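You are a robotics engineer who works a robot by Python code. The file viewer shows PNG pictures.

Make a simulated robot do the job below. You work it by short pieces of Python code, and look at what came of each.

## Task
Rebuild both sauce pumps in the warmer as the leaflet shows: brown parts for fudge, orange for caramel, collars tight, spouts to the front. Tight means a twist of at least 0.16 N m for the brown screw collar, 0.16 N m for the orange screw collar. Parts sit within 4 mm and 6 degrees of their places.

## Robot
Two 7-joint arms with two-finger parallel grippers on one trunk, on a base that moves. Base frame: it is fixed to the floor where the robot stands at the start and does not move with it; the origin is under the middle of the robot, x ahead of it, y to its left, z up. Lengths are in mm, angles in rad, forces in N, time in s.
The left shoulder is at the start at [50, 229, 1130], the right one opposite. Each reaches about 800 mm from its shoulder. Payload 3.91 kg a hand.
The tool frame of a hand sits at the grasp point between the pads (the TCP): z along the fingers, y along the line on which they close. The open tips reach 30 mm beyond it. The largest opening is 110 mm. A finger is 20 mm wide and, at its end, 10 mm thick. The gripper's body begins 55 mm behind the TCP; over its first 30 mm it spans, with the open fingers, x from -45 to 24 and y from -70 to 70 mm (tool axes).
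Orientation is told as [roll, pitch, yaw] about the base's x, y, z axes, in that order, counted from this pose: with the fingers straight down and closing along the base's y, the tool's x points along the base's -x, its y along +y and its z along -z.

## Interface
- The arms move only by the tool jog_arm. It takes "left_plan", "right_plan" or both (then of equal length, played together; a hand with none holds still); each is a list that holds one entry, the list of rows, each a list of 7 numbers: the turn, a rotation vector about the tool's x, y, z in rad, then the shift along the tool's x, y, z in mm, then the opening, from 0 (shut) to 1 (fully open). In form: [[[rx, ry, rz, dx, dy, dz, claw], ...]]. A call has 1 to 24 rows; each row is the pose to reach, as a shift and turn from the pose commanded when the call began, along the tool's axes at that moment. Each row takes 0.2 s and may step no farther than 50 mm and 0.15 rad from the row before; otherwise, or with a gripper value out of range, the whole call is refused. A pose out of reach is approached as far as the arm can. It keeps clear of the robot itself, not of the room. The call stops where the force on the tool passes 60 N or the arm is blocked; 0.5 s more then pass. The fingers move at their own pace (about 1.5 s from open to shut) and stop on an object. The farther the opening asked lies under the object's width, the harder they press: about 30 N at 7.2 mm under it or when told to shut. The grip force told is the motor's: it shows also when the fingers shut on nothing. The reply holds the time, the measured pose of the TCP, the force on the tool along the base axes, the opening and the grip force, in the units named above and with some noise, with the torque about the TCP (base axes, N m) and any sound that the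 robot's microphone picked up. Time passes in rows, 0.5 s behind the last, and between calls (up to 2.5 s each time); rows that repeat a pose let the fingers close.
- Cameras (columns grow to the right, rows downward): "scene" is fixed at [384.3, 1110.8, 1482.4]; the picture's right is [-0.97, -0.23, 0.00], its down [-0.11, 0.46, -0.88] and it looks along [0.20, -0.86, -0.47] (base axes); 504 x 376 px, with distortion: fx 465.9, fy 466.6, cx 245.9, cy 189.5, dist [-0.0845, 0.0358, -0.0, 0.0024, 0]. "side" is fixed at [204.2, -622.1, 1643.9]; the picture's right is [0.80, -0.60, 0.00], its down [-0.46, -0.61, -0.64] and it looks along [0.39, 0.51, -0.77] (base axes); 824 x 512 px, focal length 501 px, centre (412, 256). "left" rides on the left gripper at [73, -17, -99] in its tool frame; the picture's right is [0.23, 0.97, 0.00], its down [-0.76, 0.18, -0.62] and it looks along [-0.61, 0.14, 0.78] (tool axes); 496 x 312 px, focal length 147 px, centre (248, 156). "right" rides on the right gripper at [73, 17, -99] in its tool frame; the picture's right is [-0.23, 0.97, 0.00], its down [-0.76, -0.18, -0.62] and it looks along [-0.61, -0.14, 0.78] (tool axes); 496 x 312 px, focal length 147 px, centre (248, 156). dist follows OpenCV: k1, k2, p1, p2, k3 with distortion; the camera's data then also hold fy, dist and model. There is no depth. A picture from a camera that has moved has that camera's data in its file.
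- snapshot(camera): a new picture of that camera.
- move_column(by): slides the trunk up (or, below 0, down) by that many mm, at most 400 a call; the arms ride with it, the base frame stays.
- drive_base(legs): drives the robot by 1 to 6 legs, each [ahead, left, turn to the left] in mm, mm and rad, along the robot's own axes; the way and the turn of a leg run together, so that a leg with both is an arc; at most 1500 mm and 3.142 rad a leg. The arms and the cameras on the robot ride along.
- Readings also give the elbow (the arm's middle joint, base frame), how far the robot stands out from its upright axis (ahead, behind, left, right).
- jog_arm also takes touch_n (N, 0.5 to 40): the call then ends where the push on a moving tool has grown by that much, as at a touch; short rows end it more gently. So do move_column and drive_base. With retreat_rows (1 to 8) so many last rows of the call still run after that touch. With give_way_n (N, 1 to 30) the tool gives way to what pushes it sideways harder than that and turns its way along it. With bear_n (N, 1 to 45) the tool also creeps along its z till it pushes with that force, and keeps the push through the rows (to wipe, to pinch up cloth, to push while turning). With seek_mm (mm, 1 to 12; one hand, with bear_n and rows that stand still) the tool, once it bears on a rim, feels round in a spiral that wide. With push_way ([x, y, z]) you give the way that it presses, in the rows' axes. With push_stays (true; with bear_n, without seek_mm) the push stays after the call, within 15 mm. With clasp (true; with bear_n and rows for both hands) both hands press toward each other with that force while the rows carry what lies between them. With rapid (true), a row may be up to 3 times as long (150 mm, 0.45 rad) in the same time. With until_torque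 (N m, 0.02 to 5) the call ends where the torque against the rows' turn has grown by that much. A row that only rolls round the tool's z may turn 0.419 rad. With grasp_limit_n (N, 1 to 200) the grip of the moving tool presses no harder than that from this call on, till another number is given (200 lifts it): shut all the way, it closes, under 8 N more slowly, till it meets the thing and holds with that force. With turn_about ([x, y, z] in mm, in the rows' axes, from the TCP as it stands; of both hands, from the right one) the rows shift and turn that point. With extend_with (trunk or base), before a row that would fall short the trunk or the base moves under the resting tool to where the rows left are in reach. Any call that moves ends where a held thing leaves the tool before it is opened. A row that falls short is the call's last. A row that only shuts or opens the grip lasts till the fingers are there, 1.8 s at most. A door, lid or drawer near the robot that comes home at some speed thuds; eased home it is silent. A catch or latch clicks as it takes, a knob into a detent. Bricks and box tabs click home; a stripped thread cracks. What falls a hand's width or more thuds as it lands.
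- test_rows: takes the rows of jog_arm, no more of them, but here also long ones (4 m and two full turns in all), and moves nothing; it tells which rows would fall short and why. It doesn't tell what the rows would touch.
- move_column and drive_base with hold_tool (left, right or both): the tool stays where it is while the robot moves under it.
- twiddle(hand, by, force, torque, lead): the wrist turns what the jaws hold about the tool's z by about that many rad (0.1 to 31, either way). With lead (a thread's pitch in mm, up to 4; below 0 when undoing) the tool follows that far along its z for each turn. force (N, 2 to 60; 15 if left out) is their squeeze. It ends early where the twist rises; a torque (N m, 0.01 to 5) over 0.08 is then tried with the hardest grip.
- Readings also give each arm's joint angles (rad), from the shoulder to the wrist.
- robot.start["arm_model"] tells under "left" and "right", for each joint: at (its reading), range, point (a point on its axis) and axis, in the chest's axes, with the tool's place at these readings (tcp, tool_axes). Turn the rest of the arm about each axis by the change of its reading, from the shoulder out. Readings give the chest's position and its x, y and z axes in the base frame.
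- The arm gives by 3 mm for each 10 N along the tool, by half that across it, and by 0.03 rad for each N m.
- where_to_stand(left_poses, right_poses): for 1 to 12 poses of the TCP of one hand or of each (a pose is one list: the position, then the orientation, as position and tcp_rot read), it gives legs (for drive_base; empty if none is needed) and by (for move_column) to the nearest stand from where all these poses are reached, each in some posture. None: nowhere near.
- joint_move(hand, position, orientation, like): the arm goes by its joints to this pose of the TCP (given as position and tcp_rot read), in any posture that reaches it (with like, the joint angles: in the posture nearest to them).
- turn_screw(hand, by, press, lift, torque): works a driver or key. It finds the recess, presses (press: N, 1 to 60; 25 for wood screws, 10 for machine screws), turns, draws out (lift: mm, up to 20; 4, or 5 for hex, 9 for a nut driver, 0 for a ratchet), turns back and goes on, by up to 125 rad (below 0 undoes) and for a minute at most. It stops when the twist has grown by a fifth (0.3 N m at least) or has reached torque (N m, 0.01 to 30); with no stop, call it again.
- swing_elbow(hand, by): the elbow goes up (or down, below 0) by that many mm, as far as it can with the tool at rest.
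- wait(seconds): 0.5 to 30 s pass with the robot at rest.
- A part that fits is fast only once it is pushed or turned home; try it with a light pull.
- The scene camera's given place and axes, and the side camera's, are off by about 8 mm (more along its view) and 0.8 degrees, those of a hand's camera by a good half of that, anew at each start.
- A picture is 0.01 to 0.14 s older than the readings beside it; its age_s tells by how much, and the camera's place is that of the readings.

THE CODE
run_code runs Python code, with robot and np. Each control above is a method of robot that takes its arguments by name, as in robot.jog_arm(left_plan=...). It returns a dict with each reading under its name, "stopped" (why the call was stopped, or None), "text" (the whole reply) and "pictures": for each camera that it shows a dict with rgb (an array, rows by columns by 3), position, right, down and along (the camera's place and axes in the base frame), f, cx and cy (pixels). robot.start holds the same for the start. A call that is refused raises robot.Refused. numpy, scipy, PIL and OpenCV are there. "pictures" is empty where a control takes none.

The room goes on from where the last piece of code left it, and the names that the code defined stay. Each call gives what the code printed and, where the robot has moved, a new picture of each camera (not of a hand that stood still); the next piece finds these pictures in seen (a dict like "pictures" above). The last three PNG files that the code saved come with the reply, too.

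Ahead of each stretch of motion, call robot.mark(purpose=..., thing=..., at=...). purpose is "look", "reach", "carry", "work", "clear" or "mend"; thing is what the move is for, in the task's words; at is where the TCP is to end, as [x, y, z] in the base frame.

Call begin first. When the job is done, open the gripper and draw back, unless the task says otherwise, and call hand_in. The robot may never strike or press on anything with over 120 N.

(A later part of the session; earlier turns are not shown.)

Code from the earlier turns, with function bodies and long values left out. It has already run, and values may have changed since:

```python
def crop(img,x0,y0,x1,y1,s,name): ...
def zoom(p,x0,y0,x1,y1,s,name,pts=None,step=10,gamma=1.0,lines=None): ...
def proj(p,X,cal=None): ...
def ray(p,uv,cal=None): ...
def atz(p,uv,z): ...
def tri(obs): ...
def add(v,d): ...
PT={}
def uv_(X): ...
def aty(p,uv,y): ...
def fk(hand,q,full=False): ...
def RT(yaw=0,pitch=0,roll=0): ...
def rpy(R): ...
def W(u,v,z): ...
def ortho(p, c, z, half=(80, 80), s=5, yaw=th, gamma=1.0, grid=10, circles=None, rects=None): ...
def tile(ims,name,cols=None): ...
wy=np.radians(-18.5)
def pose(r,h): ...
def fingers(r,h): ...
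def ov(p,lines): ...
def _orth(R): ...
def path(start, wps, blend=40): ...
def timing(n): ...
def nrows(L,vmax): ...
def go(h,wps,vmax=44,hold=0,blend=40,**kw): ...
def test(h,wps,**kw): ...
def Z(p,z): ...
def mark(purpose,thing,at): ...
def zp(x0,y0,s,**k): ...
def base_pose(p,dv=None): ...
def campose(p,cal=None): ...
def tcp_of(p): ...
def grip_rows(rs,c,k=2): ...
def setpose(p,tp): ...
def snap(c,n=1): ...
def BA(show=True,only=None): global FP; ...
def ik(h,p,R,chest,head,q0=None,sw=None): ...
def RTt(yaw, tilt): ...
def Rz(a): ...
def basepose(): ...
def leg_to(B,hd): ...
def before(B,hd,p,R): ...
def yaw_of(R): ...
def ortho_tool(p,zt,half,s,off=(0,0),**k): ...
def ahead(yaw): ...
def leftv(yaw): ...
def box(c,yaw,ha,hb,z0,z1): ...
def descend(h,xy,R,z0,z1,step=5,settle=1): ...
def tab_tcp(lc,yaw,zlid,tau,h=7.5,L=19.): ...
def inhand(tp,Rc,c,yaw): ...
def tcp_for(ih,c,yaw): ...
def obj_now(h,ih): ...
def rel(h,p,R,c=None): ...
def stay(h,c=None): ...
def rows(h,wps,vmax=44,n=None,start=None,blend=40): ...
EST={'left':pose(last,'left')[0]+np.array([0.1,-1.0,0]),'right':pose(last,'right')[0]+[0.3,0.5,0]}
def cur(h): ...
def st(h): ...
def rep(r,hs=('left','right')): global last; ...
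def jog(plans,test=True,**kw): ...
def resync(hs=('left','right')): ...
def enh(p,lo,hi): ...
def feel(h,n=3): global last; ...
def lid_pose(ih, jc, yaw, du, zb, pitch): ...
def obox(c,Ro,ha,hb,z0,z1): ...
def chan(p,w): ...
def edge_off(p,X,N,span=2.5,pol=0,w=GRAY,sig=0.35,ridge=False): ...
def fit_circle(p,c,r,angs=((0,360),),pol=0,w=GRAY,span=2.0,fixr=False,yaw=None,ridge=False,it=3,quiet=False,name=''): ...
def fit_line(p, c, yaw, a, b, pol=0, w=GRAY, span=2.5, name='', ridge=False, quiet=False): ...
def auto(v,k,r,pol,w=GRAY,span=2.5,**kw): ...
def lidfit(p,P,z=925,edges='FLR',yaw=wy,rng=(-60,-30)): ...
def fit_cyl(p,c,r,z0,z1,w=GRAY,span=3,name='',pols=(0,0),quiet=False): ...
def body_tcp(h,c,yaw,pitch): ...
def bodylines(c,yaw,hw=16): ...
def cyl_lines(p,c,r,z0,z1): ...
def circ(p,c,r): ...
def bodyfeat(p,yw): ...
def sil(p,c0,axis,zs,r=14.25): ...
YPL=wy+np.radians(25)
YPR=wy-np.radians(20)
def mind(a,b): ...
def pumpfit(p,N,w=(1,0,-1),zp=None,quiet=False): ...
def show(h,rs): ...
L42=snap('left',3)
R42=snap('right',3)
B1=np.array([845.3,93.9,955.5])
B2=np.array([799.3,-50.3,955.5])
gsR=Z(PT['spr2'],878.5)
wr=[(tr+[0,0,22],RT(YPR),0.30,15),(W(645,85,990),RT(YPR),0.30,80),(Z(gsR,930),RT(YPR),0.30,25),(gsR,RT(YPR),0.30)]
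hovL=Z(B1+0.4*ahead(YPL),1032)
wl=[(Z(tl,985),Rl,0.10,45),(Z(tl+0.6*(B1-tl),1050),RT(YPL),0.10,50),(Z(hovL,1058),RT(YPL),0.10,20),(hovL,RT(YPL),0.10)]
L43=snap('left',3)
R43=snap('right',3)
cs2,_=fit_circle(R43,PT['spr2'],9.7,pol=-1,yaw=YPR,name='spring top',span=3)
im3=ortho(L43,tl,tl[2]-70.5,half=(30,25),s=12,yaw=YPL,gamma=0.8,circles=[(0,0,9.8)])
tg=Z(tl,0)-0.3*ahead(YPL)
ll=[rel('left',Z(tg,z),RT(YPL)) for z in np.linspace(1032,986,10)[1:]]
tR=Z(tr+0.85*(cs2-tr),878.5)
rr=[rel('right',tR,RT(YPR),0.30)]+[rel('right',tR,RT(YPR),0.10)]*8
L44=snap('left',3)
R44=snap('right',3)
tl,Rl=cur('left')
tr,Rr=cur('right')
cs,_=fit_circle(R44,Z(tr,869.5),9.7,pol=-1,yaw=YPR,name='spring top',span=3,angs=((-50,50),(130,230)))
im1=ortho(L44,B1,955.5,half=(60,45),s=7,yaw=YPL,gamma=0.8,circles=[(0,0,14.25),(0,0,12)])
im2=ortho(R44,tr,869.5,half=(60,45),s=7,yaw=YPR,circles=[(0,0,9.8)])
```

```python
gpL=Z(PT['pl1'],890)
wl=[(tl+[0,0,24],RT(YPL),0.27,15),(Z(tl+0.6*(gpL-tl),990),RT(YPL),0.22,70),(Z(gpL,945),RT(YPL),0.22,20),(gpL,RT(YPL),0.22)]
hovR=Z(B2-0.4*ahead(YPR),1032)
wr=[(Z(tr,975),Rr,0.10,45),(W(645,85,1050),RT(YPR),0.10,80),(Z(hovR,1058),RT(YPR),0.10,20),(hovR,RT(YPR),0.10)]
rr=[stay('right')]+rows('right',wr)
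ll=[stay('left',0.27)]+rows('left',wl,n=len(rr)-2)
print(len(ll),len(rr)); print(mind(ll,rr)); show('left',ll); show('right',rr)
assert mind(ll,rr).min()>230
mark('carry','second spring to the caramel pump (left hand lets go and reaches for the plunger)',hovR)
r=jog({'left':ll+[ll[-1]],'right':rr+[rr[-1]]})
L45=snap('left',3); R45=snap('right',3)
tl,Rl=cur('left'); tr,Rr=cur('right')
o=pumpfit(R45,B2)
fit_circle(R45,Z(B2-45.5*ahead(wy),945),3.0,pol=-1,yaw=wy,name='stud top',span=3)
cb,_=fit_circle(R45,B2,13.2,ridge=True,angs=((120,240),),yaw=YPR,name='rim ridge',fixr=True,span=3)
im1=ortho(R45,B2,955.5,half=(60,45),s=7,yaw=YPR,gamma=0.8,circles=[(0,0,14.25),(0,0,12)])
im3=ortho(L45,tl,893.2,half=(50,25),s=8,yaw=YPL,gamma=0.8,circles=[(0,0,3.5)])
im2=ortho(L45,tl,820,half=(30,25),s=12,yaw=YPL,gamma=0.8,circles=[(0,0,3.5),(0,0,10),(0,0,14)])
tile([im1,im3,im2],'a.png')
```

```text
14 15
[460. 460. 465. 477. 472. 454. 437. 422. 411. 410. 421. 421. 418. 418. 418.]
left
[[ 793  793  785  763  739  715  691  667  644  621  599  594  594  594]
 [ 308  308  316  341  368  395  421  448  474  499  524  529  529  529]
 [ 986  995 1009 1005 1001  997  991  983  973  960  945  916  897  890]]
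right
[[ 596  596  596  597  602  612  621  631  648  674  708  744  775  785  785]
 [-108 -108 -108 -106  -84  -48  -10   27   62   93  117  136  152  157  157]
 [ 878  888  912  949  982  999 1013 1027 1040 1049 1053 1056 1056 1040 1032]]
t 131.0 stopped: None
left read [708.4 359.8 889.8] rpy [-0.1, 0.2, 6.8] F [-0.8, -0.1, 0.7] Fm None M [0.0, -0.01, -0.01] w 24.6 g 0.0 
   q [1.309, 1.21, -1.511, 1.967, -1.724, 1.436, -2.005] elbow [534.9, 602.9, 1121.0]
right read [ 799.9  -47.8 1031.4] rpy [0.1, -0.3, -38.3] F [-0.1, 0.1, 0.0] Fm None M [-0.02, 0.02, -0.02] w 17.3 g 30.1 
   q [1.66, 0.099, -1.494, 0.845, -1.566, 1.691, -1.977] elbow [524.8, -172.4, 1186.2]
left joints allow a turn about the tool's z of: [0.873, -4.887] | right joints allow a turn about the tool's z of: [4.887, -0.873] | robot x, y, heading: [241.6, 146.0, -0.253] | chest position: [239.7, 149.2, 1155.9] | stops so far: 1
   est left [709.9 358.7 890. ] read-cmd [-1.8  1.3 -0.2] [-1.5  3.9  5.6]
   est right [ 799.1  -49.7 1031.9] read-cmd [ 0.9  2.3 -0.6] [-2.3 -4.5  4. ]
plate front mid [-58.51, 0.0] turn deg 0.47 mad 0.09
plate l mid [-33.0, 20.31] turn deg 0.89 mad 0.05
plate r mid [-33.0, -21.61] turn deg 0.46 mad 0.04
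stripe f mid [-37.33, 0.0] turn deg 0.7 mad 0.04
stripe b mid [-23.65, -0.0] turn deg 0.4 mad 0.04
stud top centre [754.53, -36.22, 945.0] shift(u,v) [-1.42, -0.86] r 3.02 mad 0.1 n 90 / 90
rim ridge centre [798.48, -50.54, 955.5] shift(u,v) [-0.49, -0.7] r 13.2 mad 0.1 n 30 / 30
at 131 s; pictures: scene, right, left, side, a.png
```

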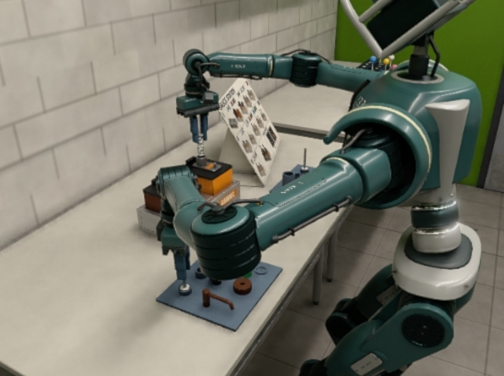

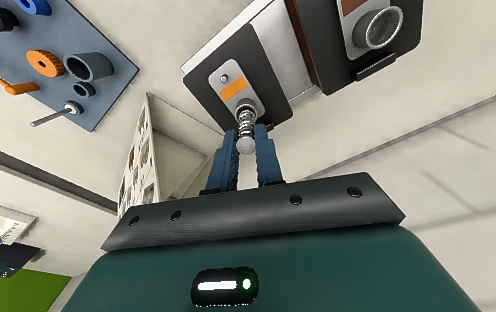

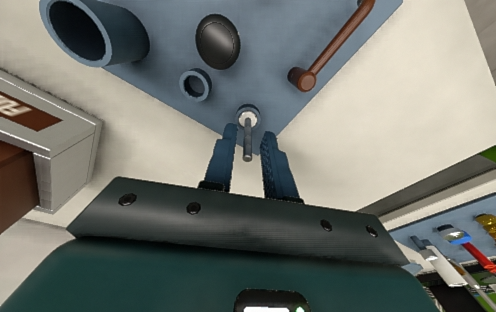

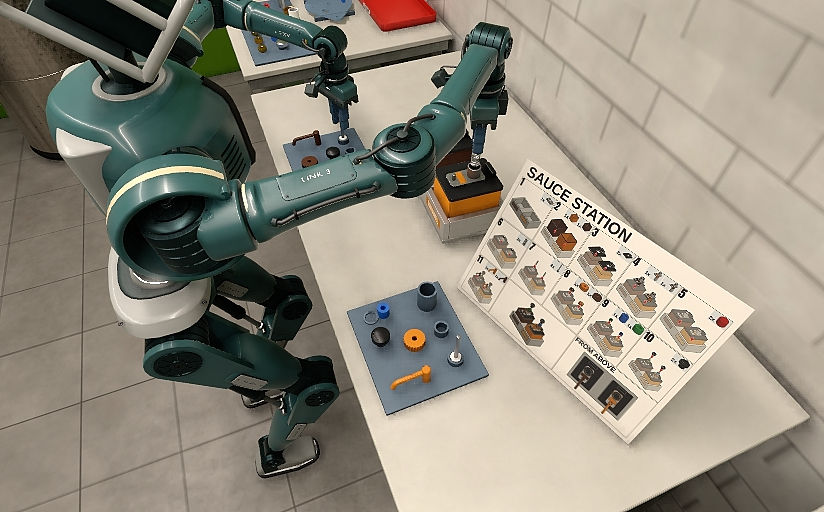

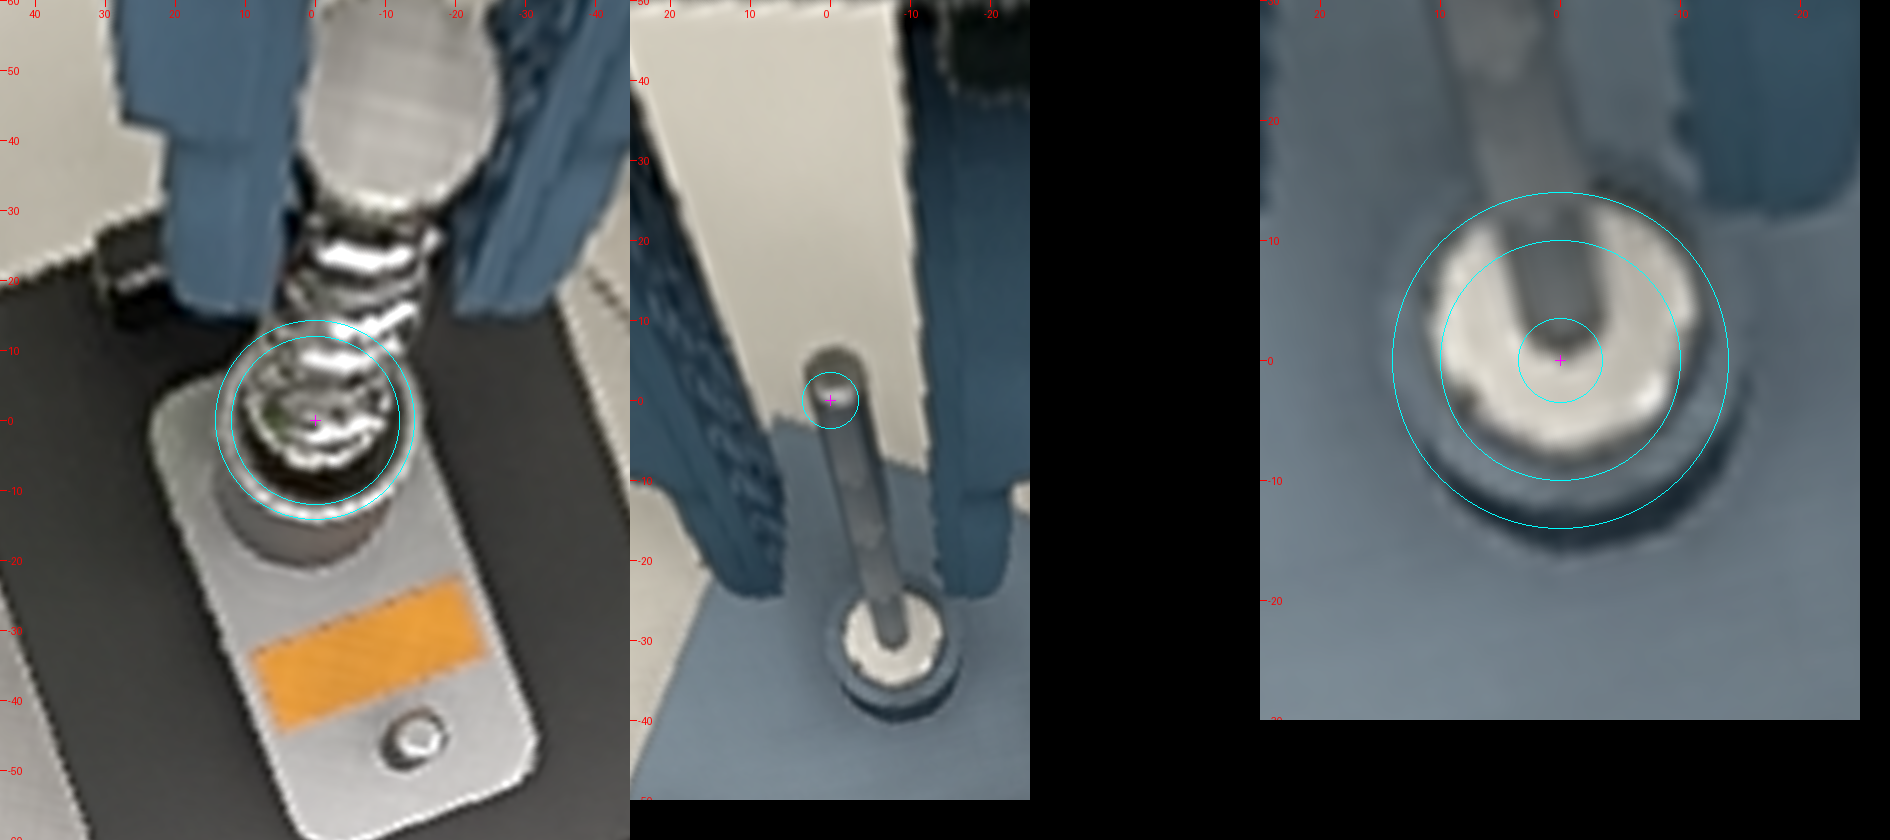

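```python
tg=Z(tr,0)-0.3*ahead(YPR)-0.3*leftv(YPR)
mark('carry','spring into the caramel pump (left hand grips the plunger)',Z(tg,986))
rr=[rel('right',Z(tg,z),RT(YPR)) for z in np.linspace(1032,986,10)[1:]]
tL=tl+2.0*ahead(YPL)-0.5*leftv(YPL)
ll=[rel('left',tL,RT(YPL),0.22)]+[rel('left',tL,RT(YPL),0.0)]*8
r=jog({'left':ll,'right':rr},touch_n=4)
L46=snap('left',3); R46=snap('right',3)
tl,Rl=cur('left'); tr,Rr=cur('right')
o=pumpfit(R46,B2)
fit_circle(L46,Z(tl,824),11,pol=-1,yaw=YPL,name='piston top',span=3,angs=((60,300),))
im1=ortho(R46,B2,955.5,half=(60,45),s=7,yaw=YPR,gamma=0.8,circles=[(0,0,14.25),(0,0,12)])
im3=ortho(L46,tl,893.2,half=(50,25),s=8,yaw=YPL,gamma=0.8,circles=[(0,0,3.5)])
im2=ortho(L46,tl,824,half=(30,25),s=12,yaw=YPL,gamma=0.8,circles=[(0,0,3.5),(0,0,11)])
tile([im1,im3,im2],'a.png')
```

```text
t 133.2 stopped: None
left read [711. 359. 891.] rpy [-0.1, -0.1, 6.5] F [0.5, -0.3, -0.4] Fm None M [-0.01, 0.01, -0.04] w 7.0 g 29.3 
   q [1.309, 1.206, -1.51, 1.963, -1.728, 1.436, -2.009] elbow [535.9, 600.5, 1123.8]
right read [800.7 -49.8 983.2] rpy [0.1, -0.2, -38.3] F [0.2, 0.2, 0.0] Fm None M [0.01, -0.02, -0.02] w 17.3 g 29.9 
   q [1.585, 0.113, -1.522, 0.871, -1.595, 1.618, -1.969] elbow [526.1, -178.5, 1160.1]
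left joints allow a turn about the tool's z of: [0.873, -4.887] | right joints allow a turn about the tool's z of: [4.887, -1.047] | robot x, y, heading: [241.6, 146.0, -0.253] | chest position: [239.9, 149.2, 1155.9] | stops so far: 1
   est left [712.  358.5 890. ] read-cmd [-1.   0.5  1. ] [-0.9 -1.1 -0.4]
   est right [798.9 -49.8 985.7] read-cmd [ 2.  -0.  -2.8] [-1.1 -3.   4. ]
plate front mid [-59.25, -0.0] turn deg 0.45 mad 0.08
plate l mid [-33.0, 21.59] turn deg 0.65 mad 0.03
plate r mid [-33.0, -20.27] turn deg 0.31 mad 0.04
stripe f mid [-38.16, -0.0] turn deg 0.65 mad 0.03
stripe b mid [-24.35, 0.0] turn deg 0.6 mad 0.03
piston top centre [711.02, 358.77, 824.0] shift(u,v) [-0.93, 0.42] r 10.18 mad 0.11 n 60 / 60
at 133 s; pictures: scene, right, left, side, a.png
```

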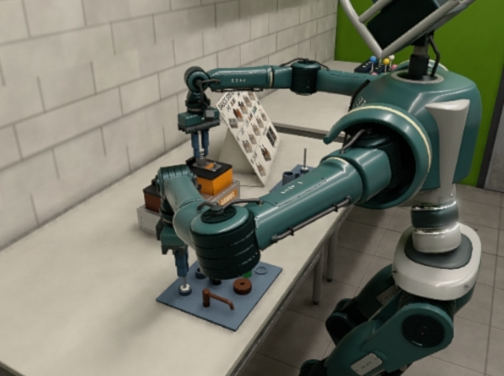

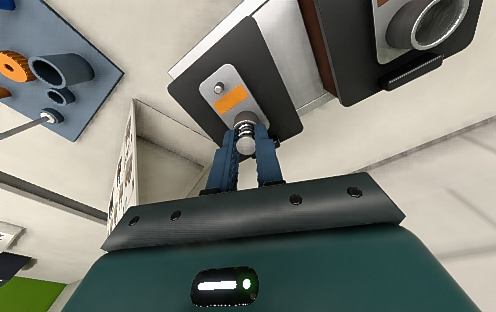

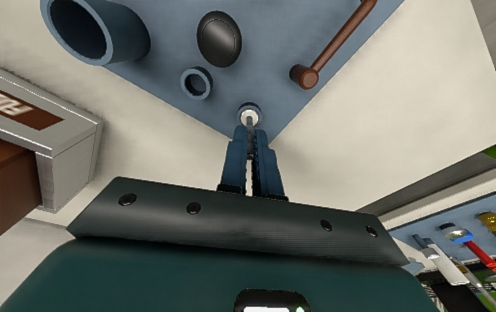

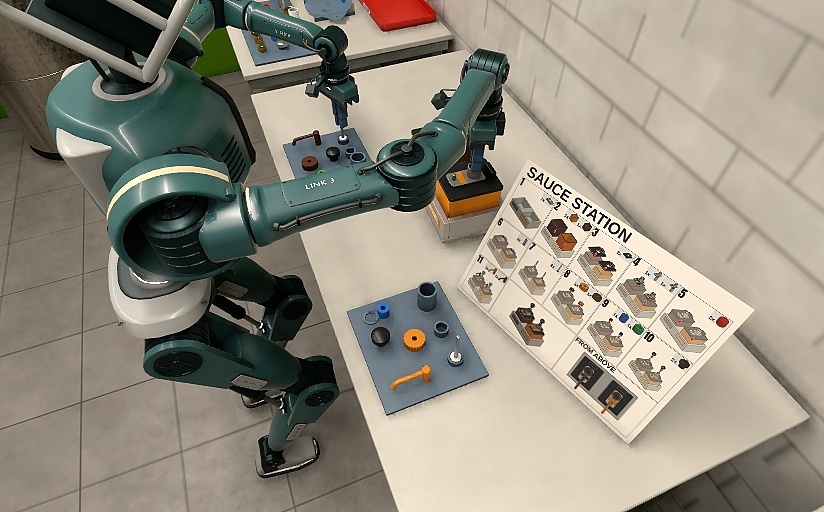

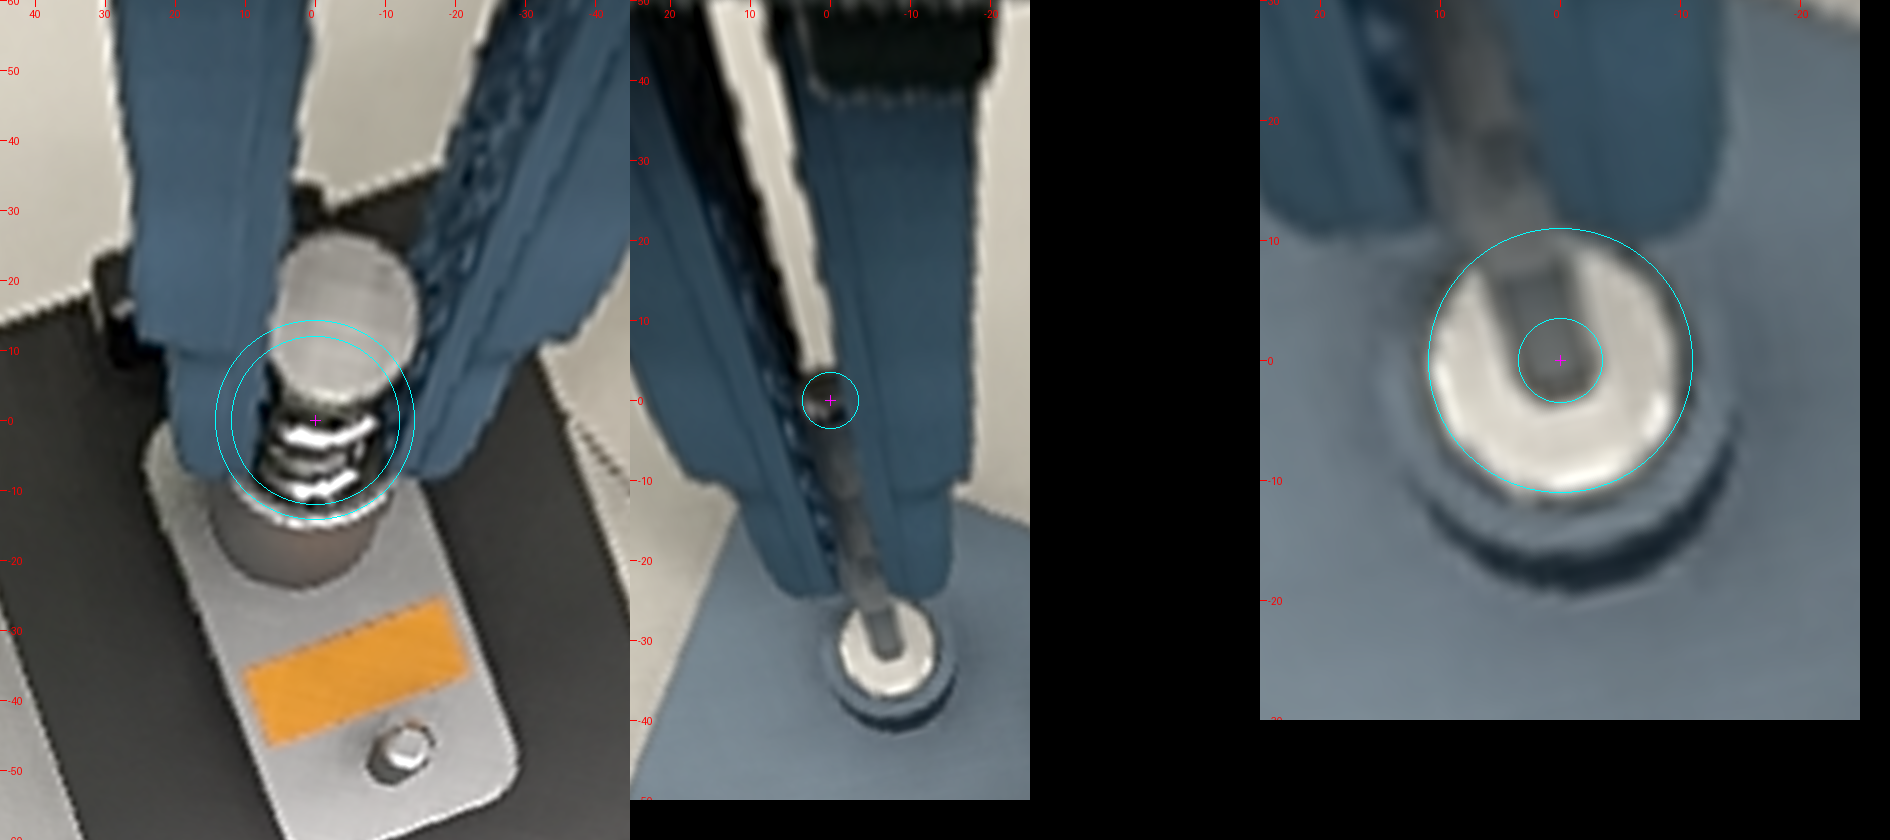

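```python
B2=np.array([798.8,-50.2,955.5])
gpR=Z(PT['pl2'],890)
wr=[(tr+[0,0,24],RT(YPR),0.27,15),(W(645,80,995),RT(YPR),0.22,90),(Z(gpR,948),RT(YPR),0.22,20),(gpR,RT(YPR),0.22)]
rr=[stay('right',0.27)]+rows('right',wr,vmax=44)
hovL=Z(B1+0.2*ahead(YPL),1045.5)
wl=[(Z(tl,975),Rl,0.0,45),(Z(tl+0.6*(B1-tl),1062),RT(YPL),0.0,50),(Z(hovL,1070),RT(YPL),0.0,20),(hovL,RT(YPL),0.0)]
ll=[stay('left')]+rows('left',wl,n=len(rr)-1)
print(len(ll),len(rr)); print(mind(ll,rr)); show('left',ll); show('right',rr)
assert mind(ll,rr).min()>230
mark('carry','plunger to the fudge pump (right hand lets go and reaches for the second plunger)',hovL)
r=jog({'left':ll+[ll[-1]],'right':rr+[rr[-1]]})
L47=snap('left',3); R47=snap('right',3)
tl,Rl=cur('left'); tr,Rr=cur('right')
o=pumpfit(L47,B1)
fit_circle(L47,Z(B1-45.5*ahead(wy),945),3.0,pol=-1,yaw=wy,name='stud top',span=3)
cb,_=fit_circle(L47,B1,13.2,ridge=True,angs=((120,240),),yaw=YPL,name='rim ridge',fixr=True,span=3)
fit_circle(L47,Z(tl,tl[2]-66),10.2,pol=-1,yaw=YPL,name='piston top',span=3,angs=((60,120),(240,300)))
cp2,_=fit_circle(R47,Z(tr,823.5),10.2,pol=-1,yaw=YPR,name='piston2 top',span=4,angs=((60,300),))
im1=ortho(L47,B1,955.5,half=(60,45),s=7,yaw=YPL,gamma=0.8,circles=[(0,0,14.25),(0,0,12)])
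im3=ortho(L47,tl,tl[2]-66,half=(30,25),s=12,yaw=YPL,gamma=1.3,circles=[(0,0,3.5),(0,0,10.2)])
im2=ortho(R47,tr,893.2,half=(50,25),s=8,yaw=YPR,gamma=0.8,circles=[(0,0,3.5)])
tile([im1,im3,im2],'a.png')
```

```text
15 15
[417. 417. 418. 420. 414. 411. 420. 437. 457. 478. 500. 523. 522. 518. 518.]
left
[[ 596  596  596  598  610  631  652  674  696  719  742  766  787  793  793]
 [ 529  529  529  527  514  490  466  442  417  391  365  338  315  308  308]
 [ 890  898  919  951  982 1001 1016 1032 1048 1059 1065 1067 1067 1052 1045]]
right
[[ 785  785  771  737  700  669  646  631  623  615  607  599  596  596  596]
 [ 157  157  149  131  110   82   46    7  -34  -75 -116 -158 -171 -171 -171]
 [ 986  996 1008 1005 1001  995  989  981  974  966  958  950  920  898  890]]
t 136.8 stopped: None
left read [ 843.3   94.1 1047. ] rpy [-0.1, -0.1, 6.5] F [-0.5, -0.3, -0.9] Fm None M [0.03, -0.04, 0.02] w 7.0 g 30.1 
   q [1.679, 0.188, -1.457, 0.864, -1.578, 1.742, -2.094] elbow [652.9, 317.1, 1184.2]
right read [ 531.5 -319.7  891.9] rpy [0.2, 0.0, -38.6] F [0.1, -0.5, 0.1] Fm None M [-0.05, -0.02, -0.01] w 25.0 g 0.0 
   q [1.358, 1.332, -1.55, 1.897, -1.676, 1.412, -2.15] elbow [244.8, -394.5, 1130.4]
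left joints allow a turn about the tool's z of: [0.873, -5.061] | right joints allow a turn about the tool's z of: [5.061, -0.873] | robot x, y, heading: [241.6, 146.0, -0.253] | chest position: [239.7, 149.9, 1150.0] | stops so far: 1
   est left [ 845.2   93.9 1045.7] read-cmd [-2.2  0.2  1.5] [-0.9 -1.1 -0.4]
   est right [ 532.  -319.   890.3] read-cmd [-0.6 -0.8  1.9] [ 3.1 -2.5 -1. ]
plate front mid [-57.5, 0.0] turn deg 0.61 mad 0.02
plate l mid [-33.0, 19.99] turn deg 1.01 mad 0.06
plate r mid [-33.0, -21.92] turn deg 0.76 mad 0.04
stripe f mid [-35.97, -0.0] turn deg 0.65 mad 0.05
stripe b mid [-23.33, -0.0] turn deg 0.67 mad 0.08
stud top centre [801.49, 107.27, 945.0] shift(u,v) [-0.29, -1.22] r 2.9 mad 0.2 n 90 / 90
rim ridge centre [845.14, 93.5, 955.5] shift(u,v) [-0.2, -0.38] r 13.2 mad 0.1 n 30 / 30
piston top centre [844.5, 94.23, 979.72] shift(u,v) [-0.63, 0.36] r 10.5 mad 0.2 n 30 / 30
piston2 top centre [532.36, -318.05, 823.5] shift(u,v) [-0.33, 0.99] r 10.18 mad 0.1 n 59 / 60
at 137 s; pictures: scene, right, left, side, a.png
```

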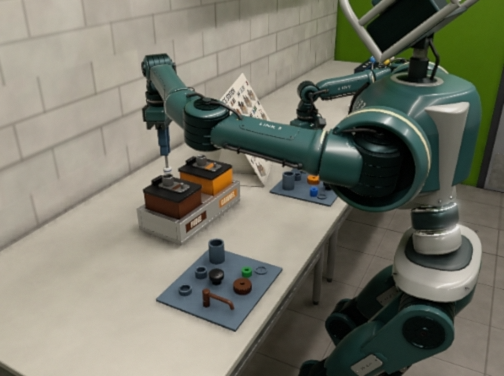

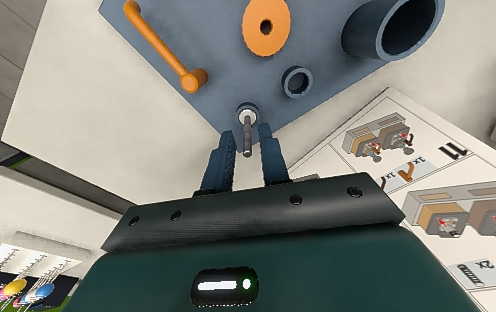

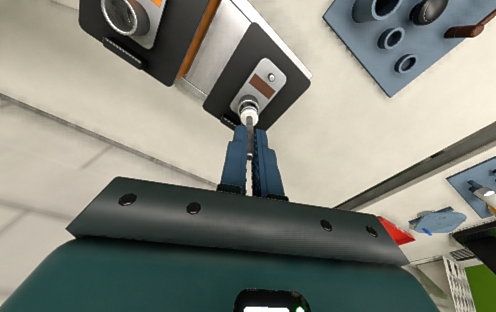

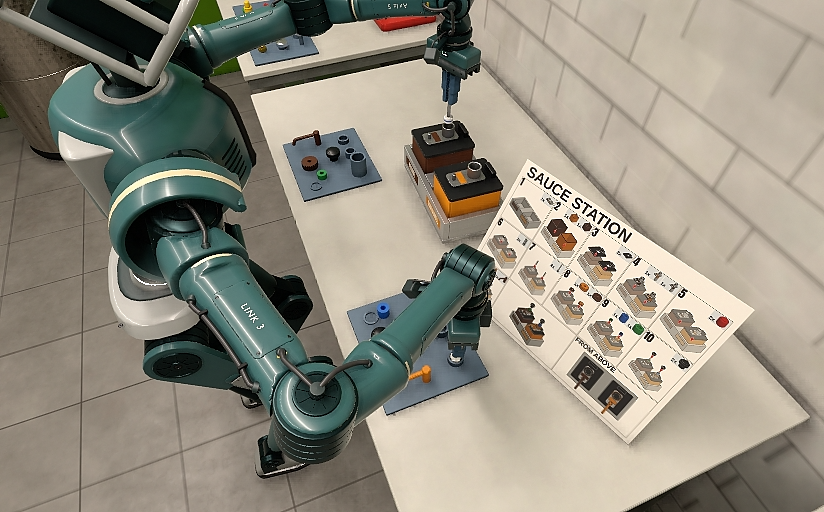

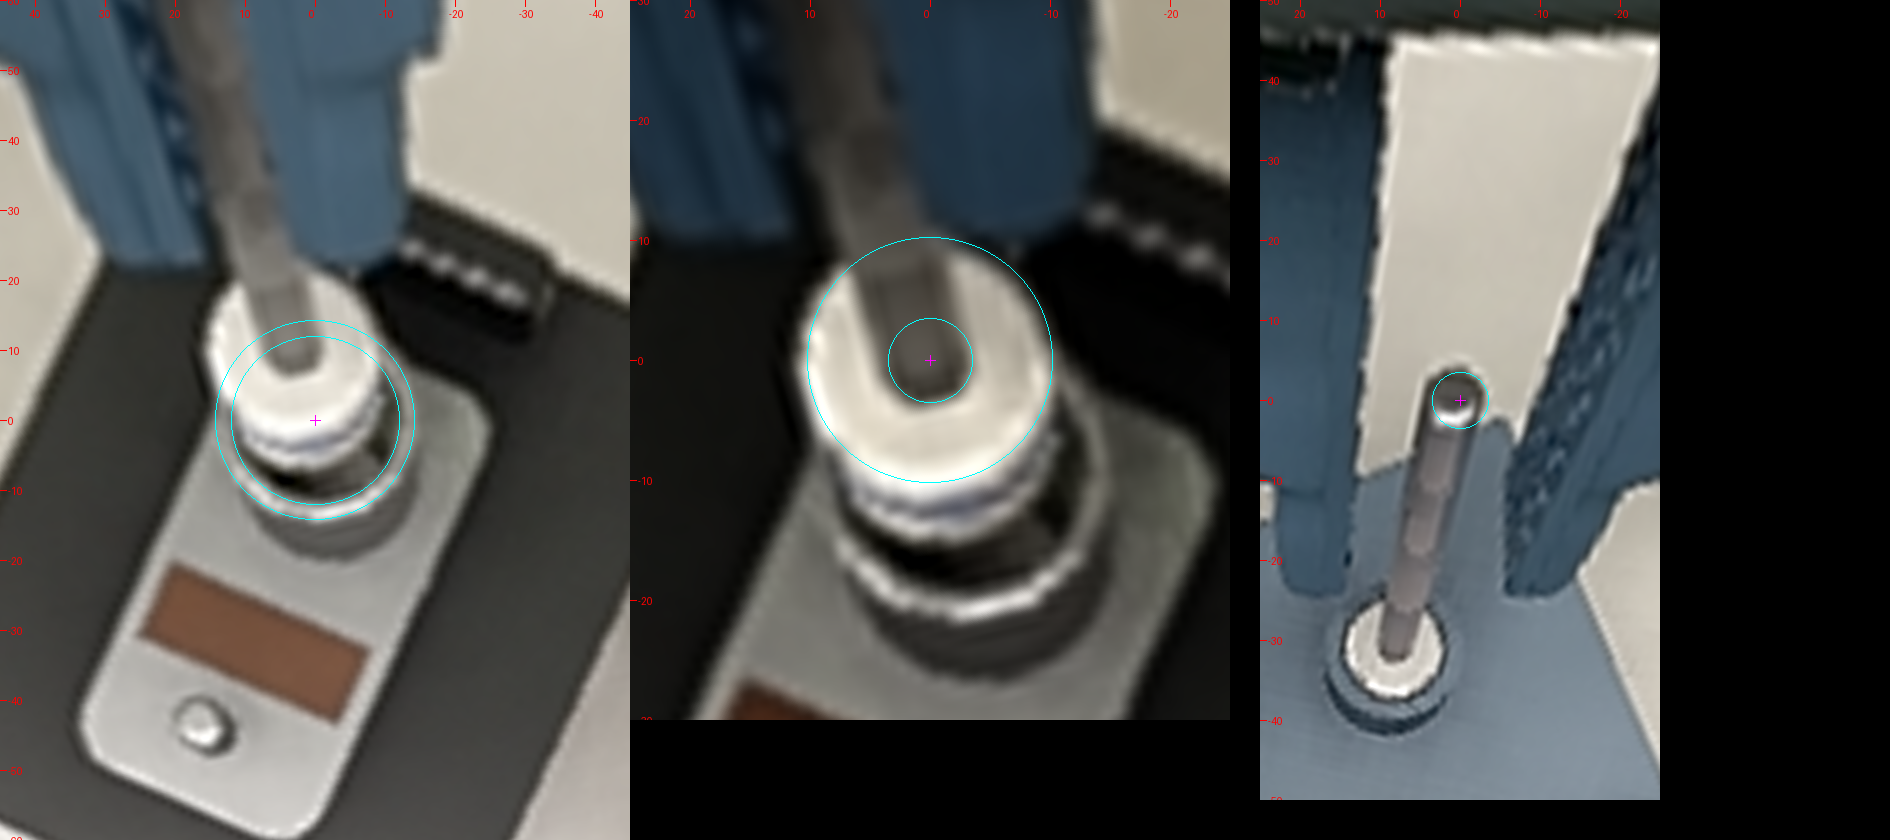

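```python
tg=Z(tl,0)-0.1*ahead(YPL)-0.6*leftv(YPL)
mark('carry','plunger into the fudge pump (right hand grips the second plunger)',Z(tg,1017))
ll=[rel('left',Z(tg,z),RT(YPL)) for z in np.r_[np.arange(1041,1022,-4.5),np.arange(1020,999,-3.)]]
tR=tr+0.6*leftv(YPR)
rr=[rel('right',tR,RT(YPR),0.0)]*len(ll)
r=jog({'left':ll,'right':rr},touch_n=3)
L48=snap('left',3); R48=snap('right',3)
tl,Rl=cur('left'); tr,Rr=cur('right')
o=pumpfit(L48,B1)
cp2,_=fit_circle(R48,Z(tr,823.5),10.2,pol=-1,yaw=YPR,name='piston2 top',span=4,angs=((60,300),))
im1=ortho(L48,B1,955.5,half=(60,45),s=7,yaw=YPL,gamma=0.8,circles=[(0,0,14.25),(0,0,12)])
im2=ortho(R48,tr,893.2,half=(50,25),s=8,yaw=YPR,gamma=0.8,circles=[(0,0,3.5)])
tile([im1,im2],'a.png')
```

```text
t 140.0 stopped: stopped in row 12 (left hand): the force on the tool changed by as much as was asked; the commanded pose now lies on the row's line, as far along as the tool got
left read [ 845.2   92.4 1003.2] rpy [-0.1, -0.1, 6.5] F [0.1, -0.1, 0.0] Fm None M [0.02, -0.01, -0.02] w 7.0 g 29.9 
   q [1.611, 0.201, -1.48, 0.894, -1.604, 1.672, -2.082] elbow [654.7, 323.9, 1162.2]
right read [ 531.5 -319.7  891.7] rpy [0.2, 0.0, -38.6] F [-0.5, 0.2, 0.2] Fm None M [-0.01, -0.02, -0.01] w 7.0 g 29.9 
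   q [1.358, 1.332, -1.55, 1.895, -1.676, 1.41, -2.15] elbow [244.8, -394.5, 1130.4]
left joints allow a turn about the tool's z of: [0.873, -5.061] | right joints allow a turn about the tool's z of: [5.061, -0.698] | robot x, y, heading: [241.6, 146.0, -0.253] | chest position: [239.6, 149.9, 1150.0] | stops so far: 1
   est left [ 845.1   93.2 1003.2] read-cmd [ 0.1 -0.9  0. ] [-0.9 -1.1 -0.4]
   est right [ 532.4 -318.6  891.7] read-cmd [-0.9 -1.1  0. ] [ 3.1 -2.5 -1. ]
plate front mid [-59.13, -0.0] turn deg 0.73 mad 0.02
plate l mid [-33.0, 20.02] turn deg 0.77 mad 0.04
plate r mid [-33.0, -21.8] turn deg 0.48 mad 0.04
stripe f mid [-37.81, 0.0] turn deg 0.84 mad 0.05
stripe b mid [-24.92, -0.0] turn deg 0.92 mad 0.04
piston2 top centre [532.6, -318.77, 823.5] shift(u,v) [0.31, -0.02] r 10.25 mad 0.1 n 60 / 60
at 140 s; pictures: scene, right, left, side, a.png
```

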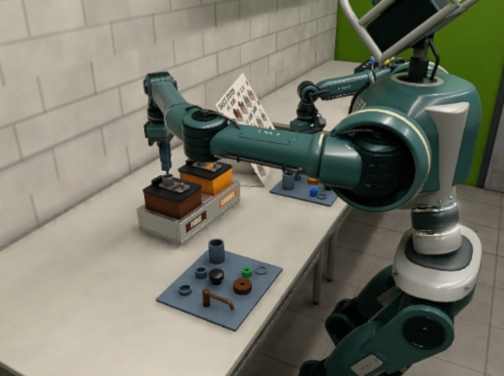

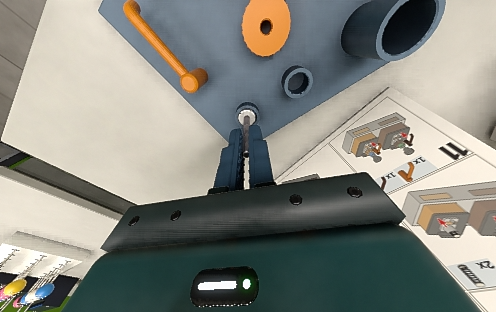

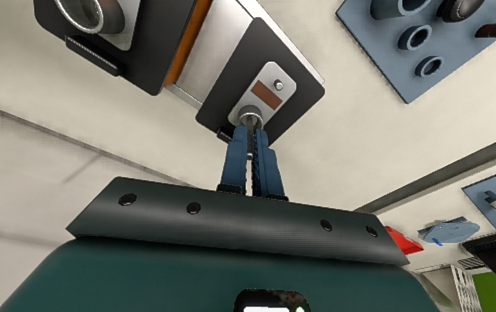

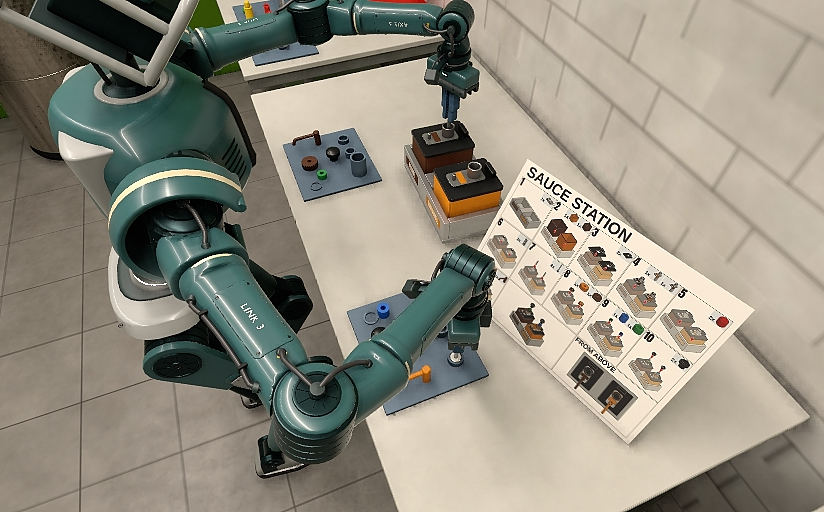

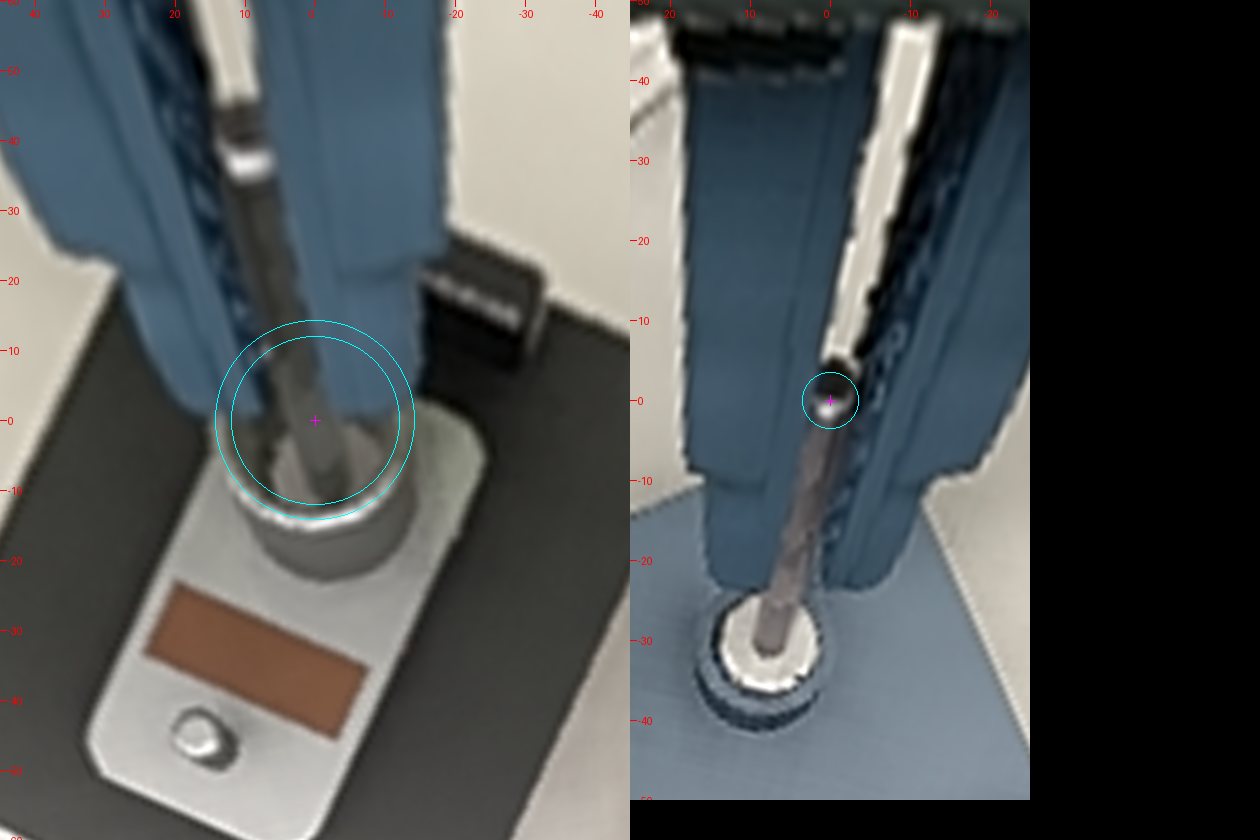

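```python
EST['right'][2]=890.3; tr,Rr=cur('right')
gcL=Z(PT['col1'],839.5)
wl=[(tl+[0,0,42],RT(YPL),0.30,12),(Z(tl+0.55*(gcL-tl),990),RT(YPL),0.475,70),(Z(gcL,895),RT(YPL),0.475,25),(gcL,RT(YPL),0.475)]
hovR=Z(B2-0.5*ahead(YPR),1045.5)
wr=[(Z(tr,985),Rr,0.0,45),(W(645,80,1062),RT(YPR),0.0,90),(Z(hovR,1070),RT(YPR),0.0,20),(hovR,RT(YPR),0.0)]
rr=[stay('right')]+rows('right',wr)
ll=[stay('left',0.22)]+rows('left',wl,n=len(rr)-1)
print(len(ll),len(rr)); print(mind(ll,rr)); show('left',ll); show('right',rr)
assert mind(ll,rr).min()>230
```

```text
16 16
[517. 517. 517. 517. 497. 465. 436. 410. 387. 370. 366. 381. 410. 425. 428. 428.]
left
[[ 793  793  793  768  736  703  671  639  608  578  549  521  493  486  486  486]
 [ 307  307  307  320  336  353  370  386  401  417  431  446  460  464  464  464]
 [1003 1012 1034 1037 1027 1016 1005  992  977  958  939  919  897  866  846  840]]
right
[[ 596  596  596  597  602  610  617  625  634  649  673  705  742  773  784  784]
 [-171 -171 -171 -168 -142 -103  -63  -24   16   53   87  113  134  151  157  157]
 [ 890  900  924  961  993 1006 1018 1030 1042 1053 1061 1065 1068 1069 1053 1046]]
at 140 s; pictures: none, as the robot has not moved
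```

```python
wl=[(tl+[0,0,60],RT(YPL),0.32,18),(Z(tl+0.55*(gcL-tl),1000),RT(YPL),0.475,70),(Z(gcL,895),RT(YPL),0.475,25),(gcL,RT(YPL),0.475)]
ll=[stay('left',0.22)]+rows('left',wl,n=len(rr)-1); show('left',ll)
mark('carry','second plunger to the caramel pump (left hand lets go and reaches for the brown screw collar)',hovR)
r=jog({'left':ll+[ll[-1]],'right':rr+[rr[-1]]})
L49=snap('left',3); R49=snap('right',3)
tl,Rl=cur('left'); tr,Rr=cur('right')
o=pumpfit(R49,B2)
cb,_=fit_circle(R49,B2,13.2,ridge=True,angs=((120,240),),yaw=YPR,name='rim ridge',fixr=True,span=3)
fit_circle(R49,Z(tr,tr[2]-66.8),10.2,pol=-1,yaw=YPR,name='piston top',span=3,angs=((60,120),(240,300)))
cc1,_=fit_circle(L49,PT['col1'],4.6,pol=1,w=(1,0,0),yaw=YPL,name='collar hole',span=3)
im1=ortho(R49,B2,955.5,half=(60,45),s=7,yaw=YPR,gamma=0.8,circles=[(0,0,14.25),(0,0,12)])
im2=ortho(L49,tl,826.1,half=(50,50),s=8,yaw=YPL,gamma=0.7,circles=[(0,0,4.6),(0,0,21)])
tile([im1,im2],'a.png')
```

```text
left
[[ 793  793  793  778  745  711  677  644  612  582  552  523  495  486  486  486]
 [ 307  307  307  315  332  349  366  383  399  415  430  445  459  464  464  464]
 [1003 1012 1035 1058 1045 1033 1020 1005  988  968  945  923  899  867  847  840]]
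t 144.0 stopped: None
left read [587.4 323.5 839.6] rpy [-0.2, -0.1, 6.4] F [0.5, -0.3, 0.7] Fm None M [-0.03, 0.0, 0.03] w 52.4 g 0.0 
   q [1.15, 1.234, -1.628, 2.342, -1.997, 1.347, -1.616] elbow [522.9, 609.1, 1105.9]
right read [ 797.2  -50.7 1044.3] rpy [0.2, 0.0, -38.6] F [0.8, -1.2, -0.1] Fm None M [0.01, -0.01, -0.01] w 7.0 g 29.9 
   q [1.667, 0.106, -1.45, 0.85, -1.583, 1.731, -1.972] elbow [528.9, -173.4, 1189.5]
left joints allow a turn about the tool's z of: [1.396, -4.712] | right joints allow a turn about the tool's z of: [4.887, -0.873] | robot x, y, heading: [241.6, 146.0, -0.253] | chest position: [240.2, 149.9, 1154.3] | stops so far: 1
   est left [588.6 323.2 839.5] read-cmd [-1.5  0.4  0.1] [-2.9 -1.3 -2.4]
   est right [ 798.2  -50.  1045.3] read-cmd [-1.2 -0.8 -1.2] [ 3.1 -2.5 -1. ]
plate front mid [-55.98, -0.0] turn deg 0.76 mad 0.08
plate l mid [-33.0, 22.68] turn deg 0.77 mad 0.06
plate r mid [-33.0, -19.18] turn deg 0.28 mad 0.05
stripe f mid [-34.8, 0.0] turn deg 0.88 mad 0.08
stripe b mid [-21.17, -0.0] turn deg 0.7 mad 0.04
rim ridge centre [800.96, -48.83, 955.5] shift(u,v) [0.84, 2.41] r 13.2 mad 0.1 n 30 / 30
piston top centre [797.91, -49.79, 978.52] shift(u,v) [-0.39, -0.03] r 10.45 mad 0.12 n 30 / 30
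collar hole centre [589.37, 322.76, 826.07] shift(u,v) [0.46, -0.44] r 4.71 mad 0.1 n 90 / 90
at 144 s; pictures: scene, right, left, side, a.png
```

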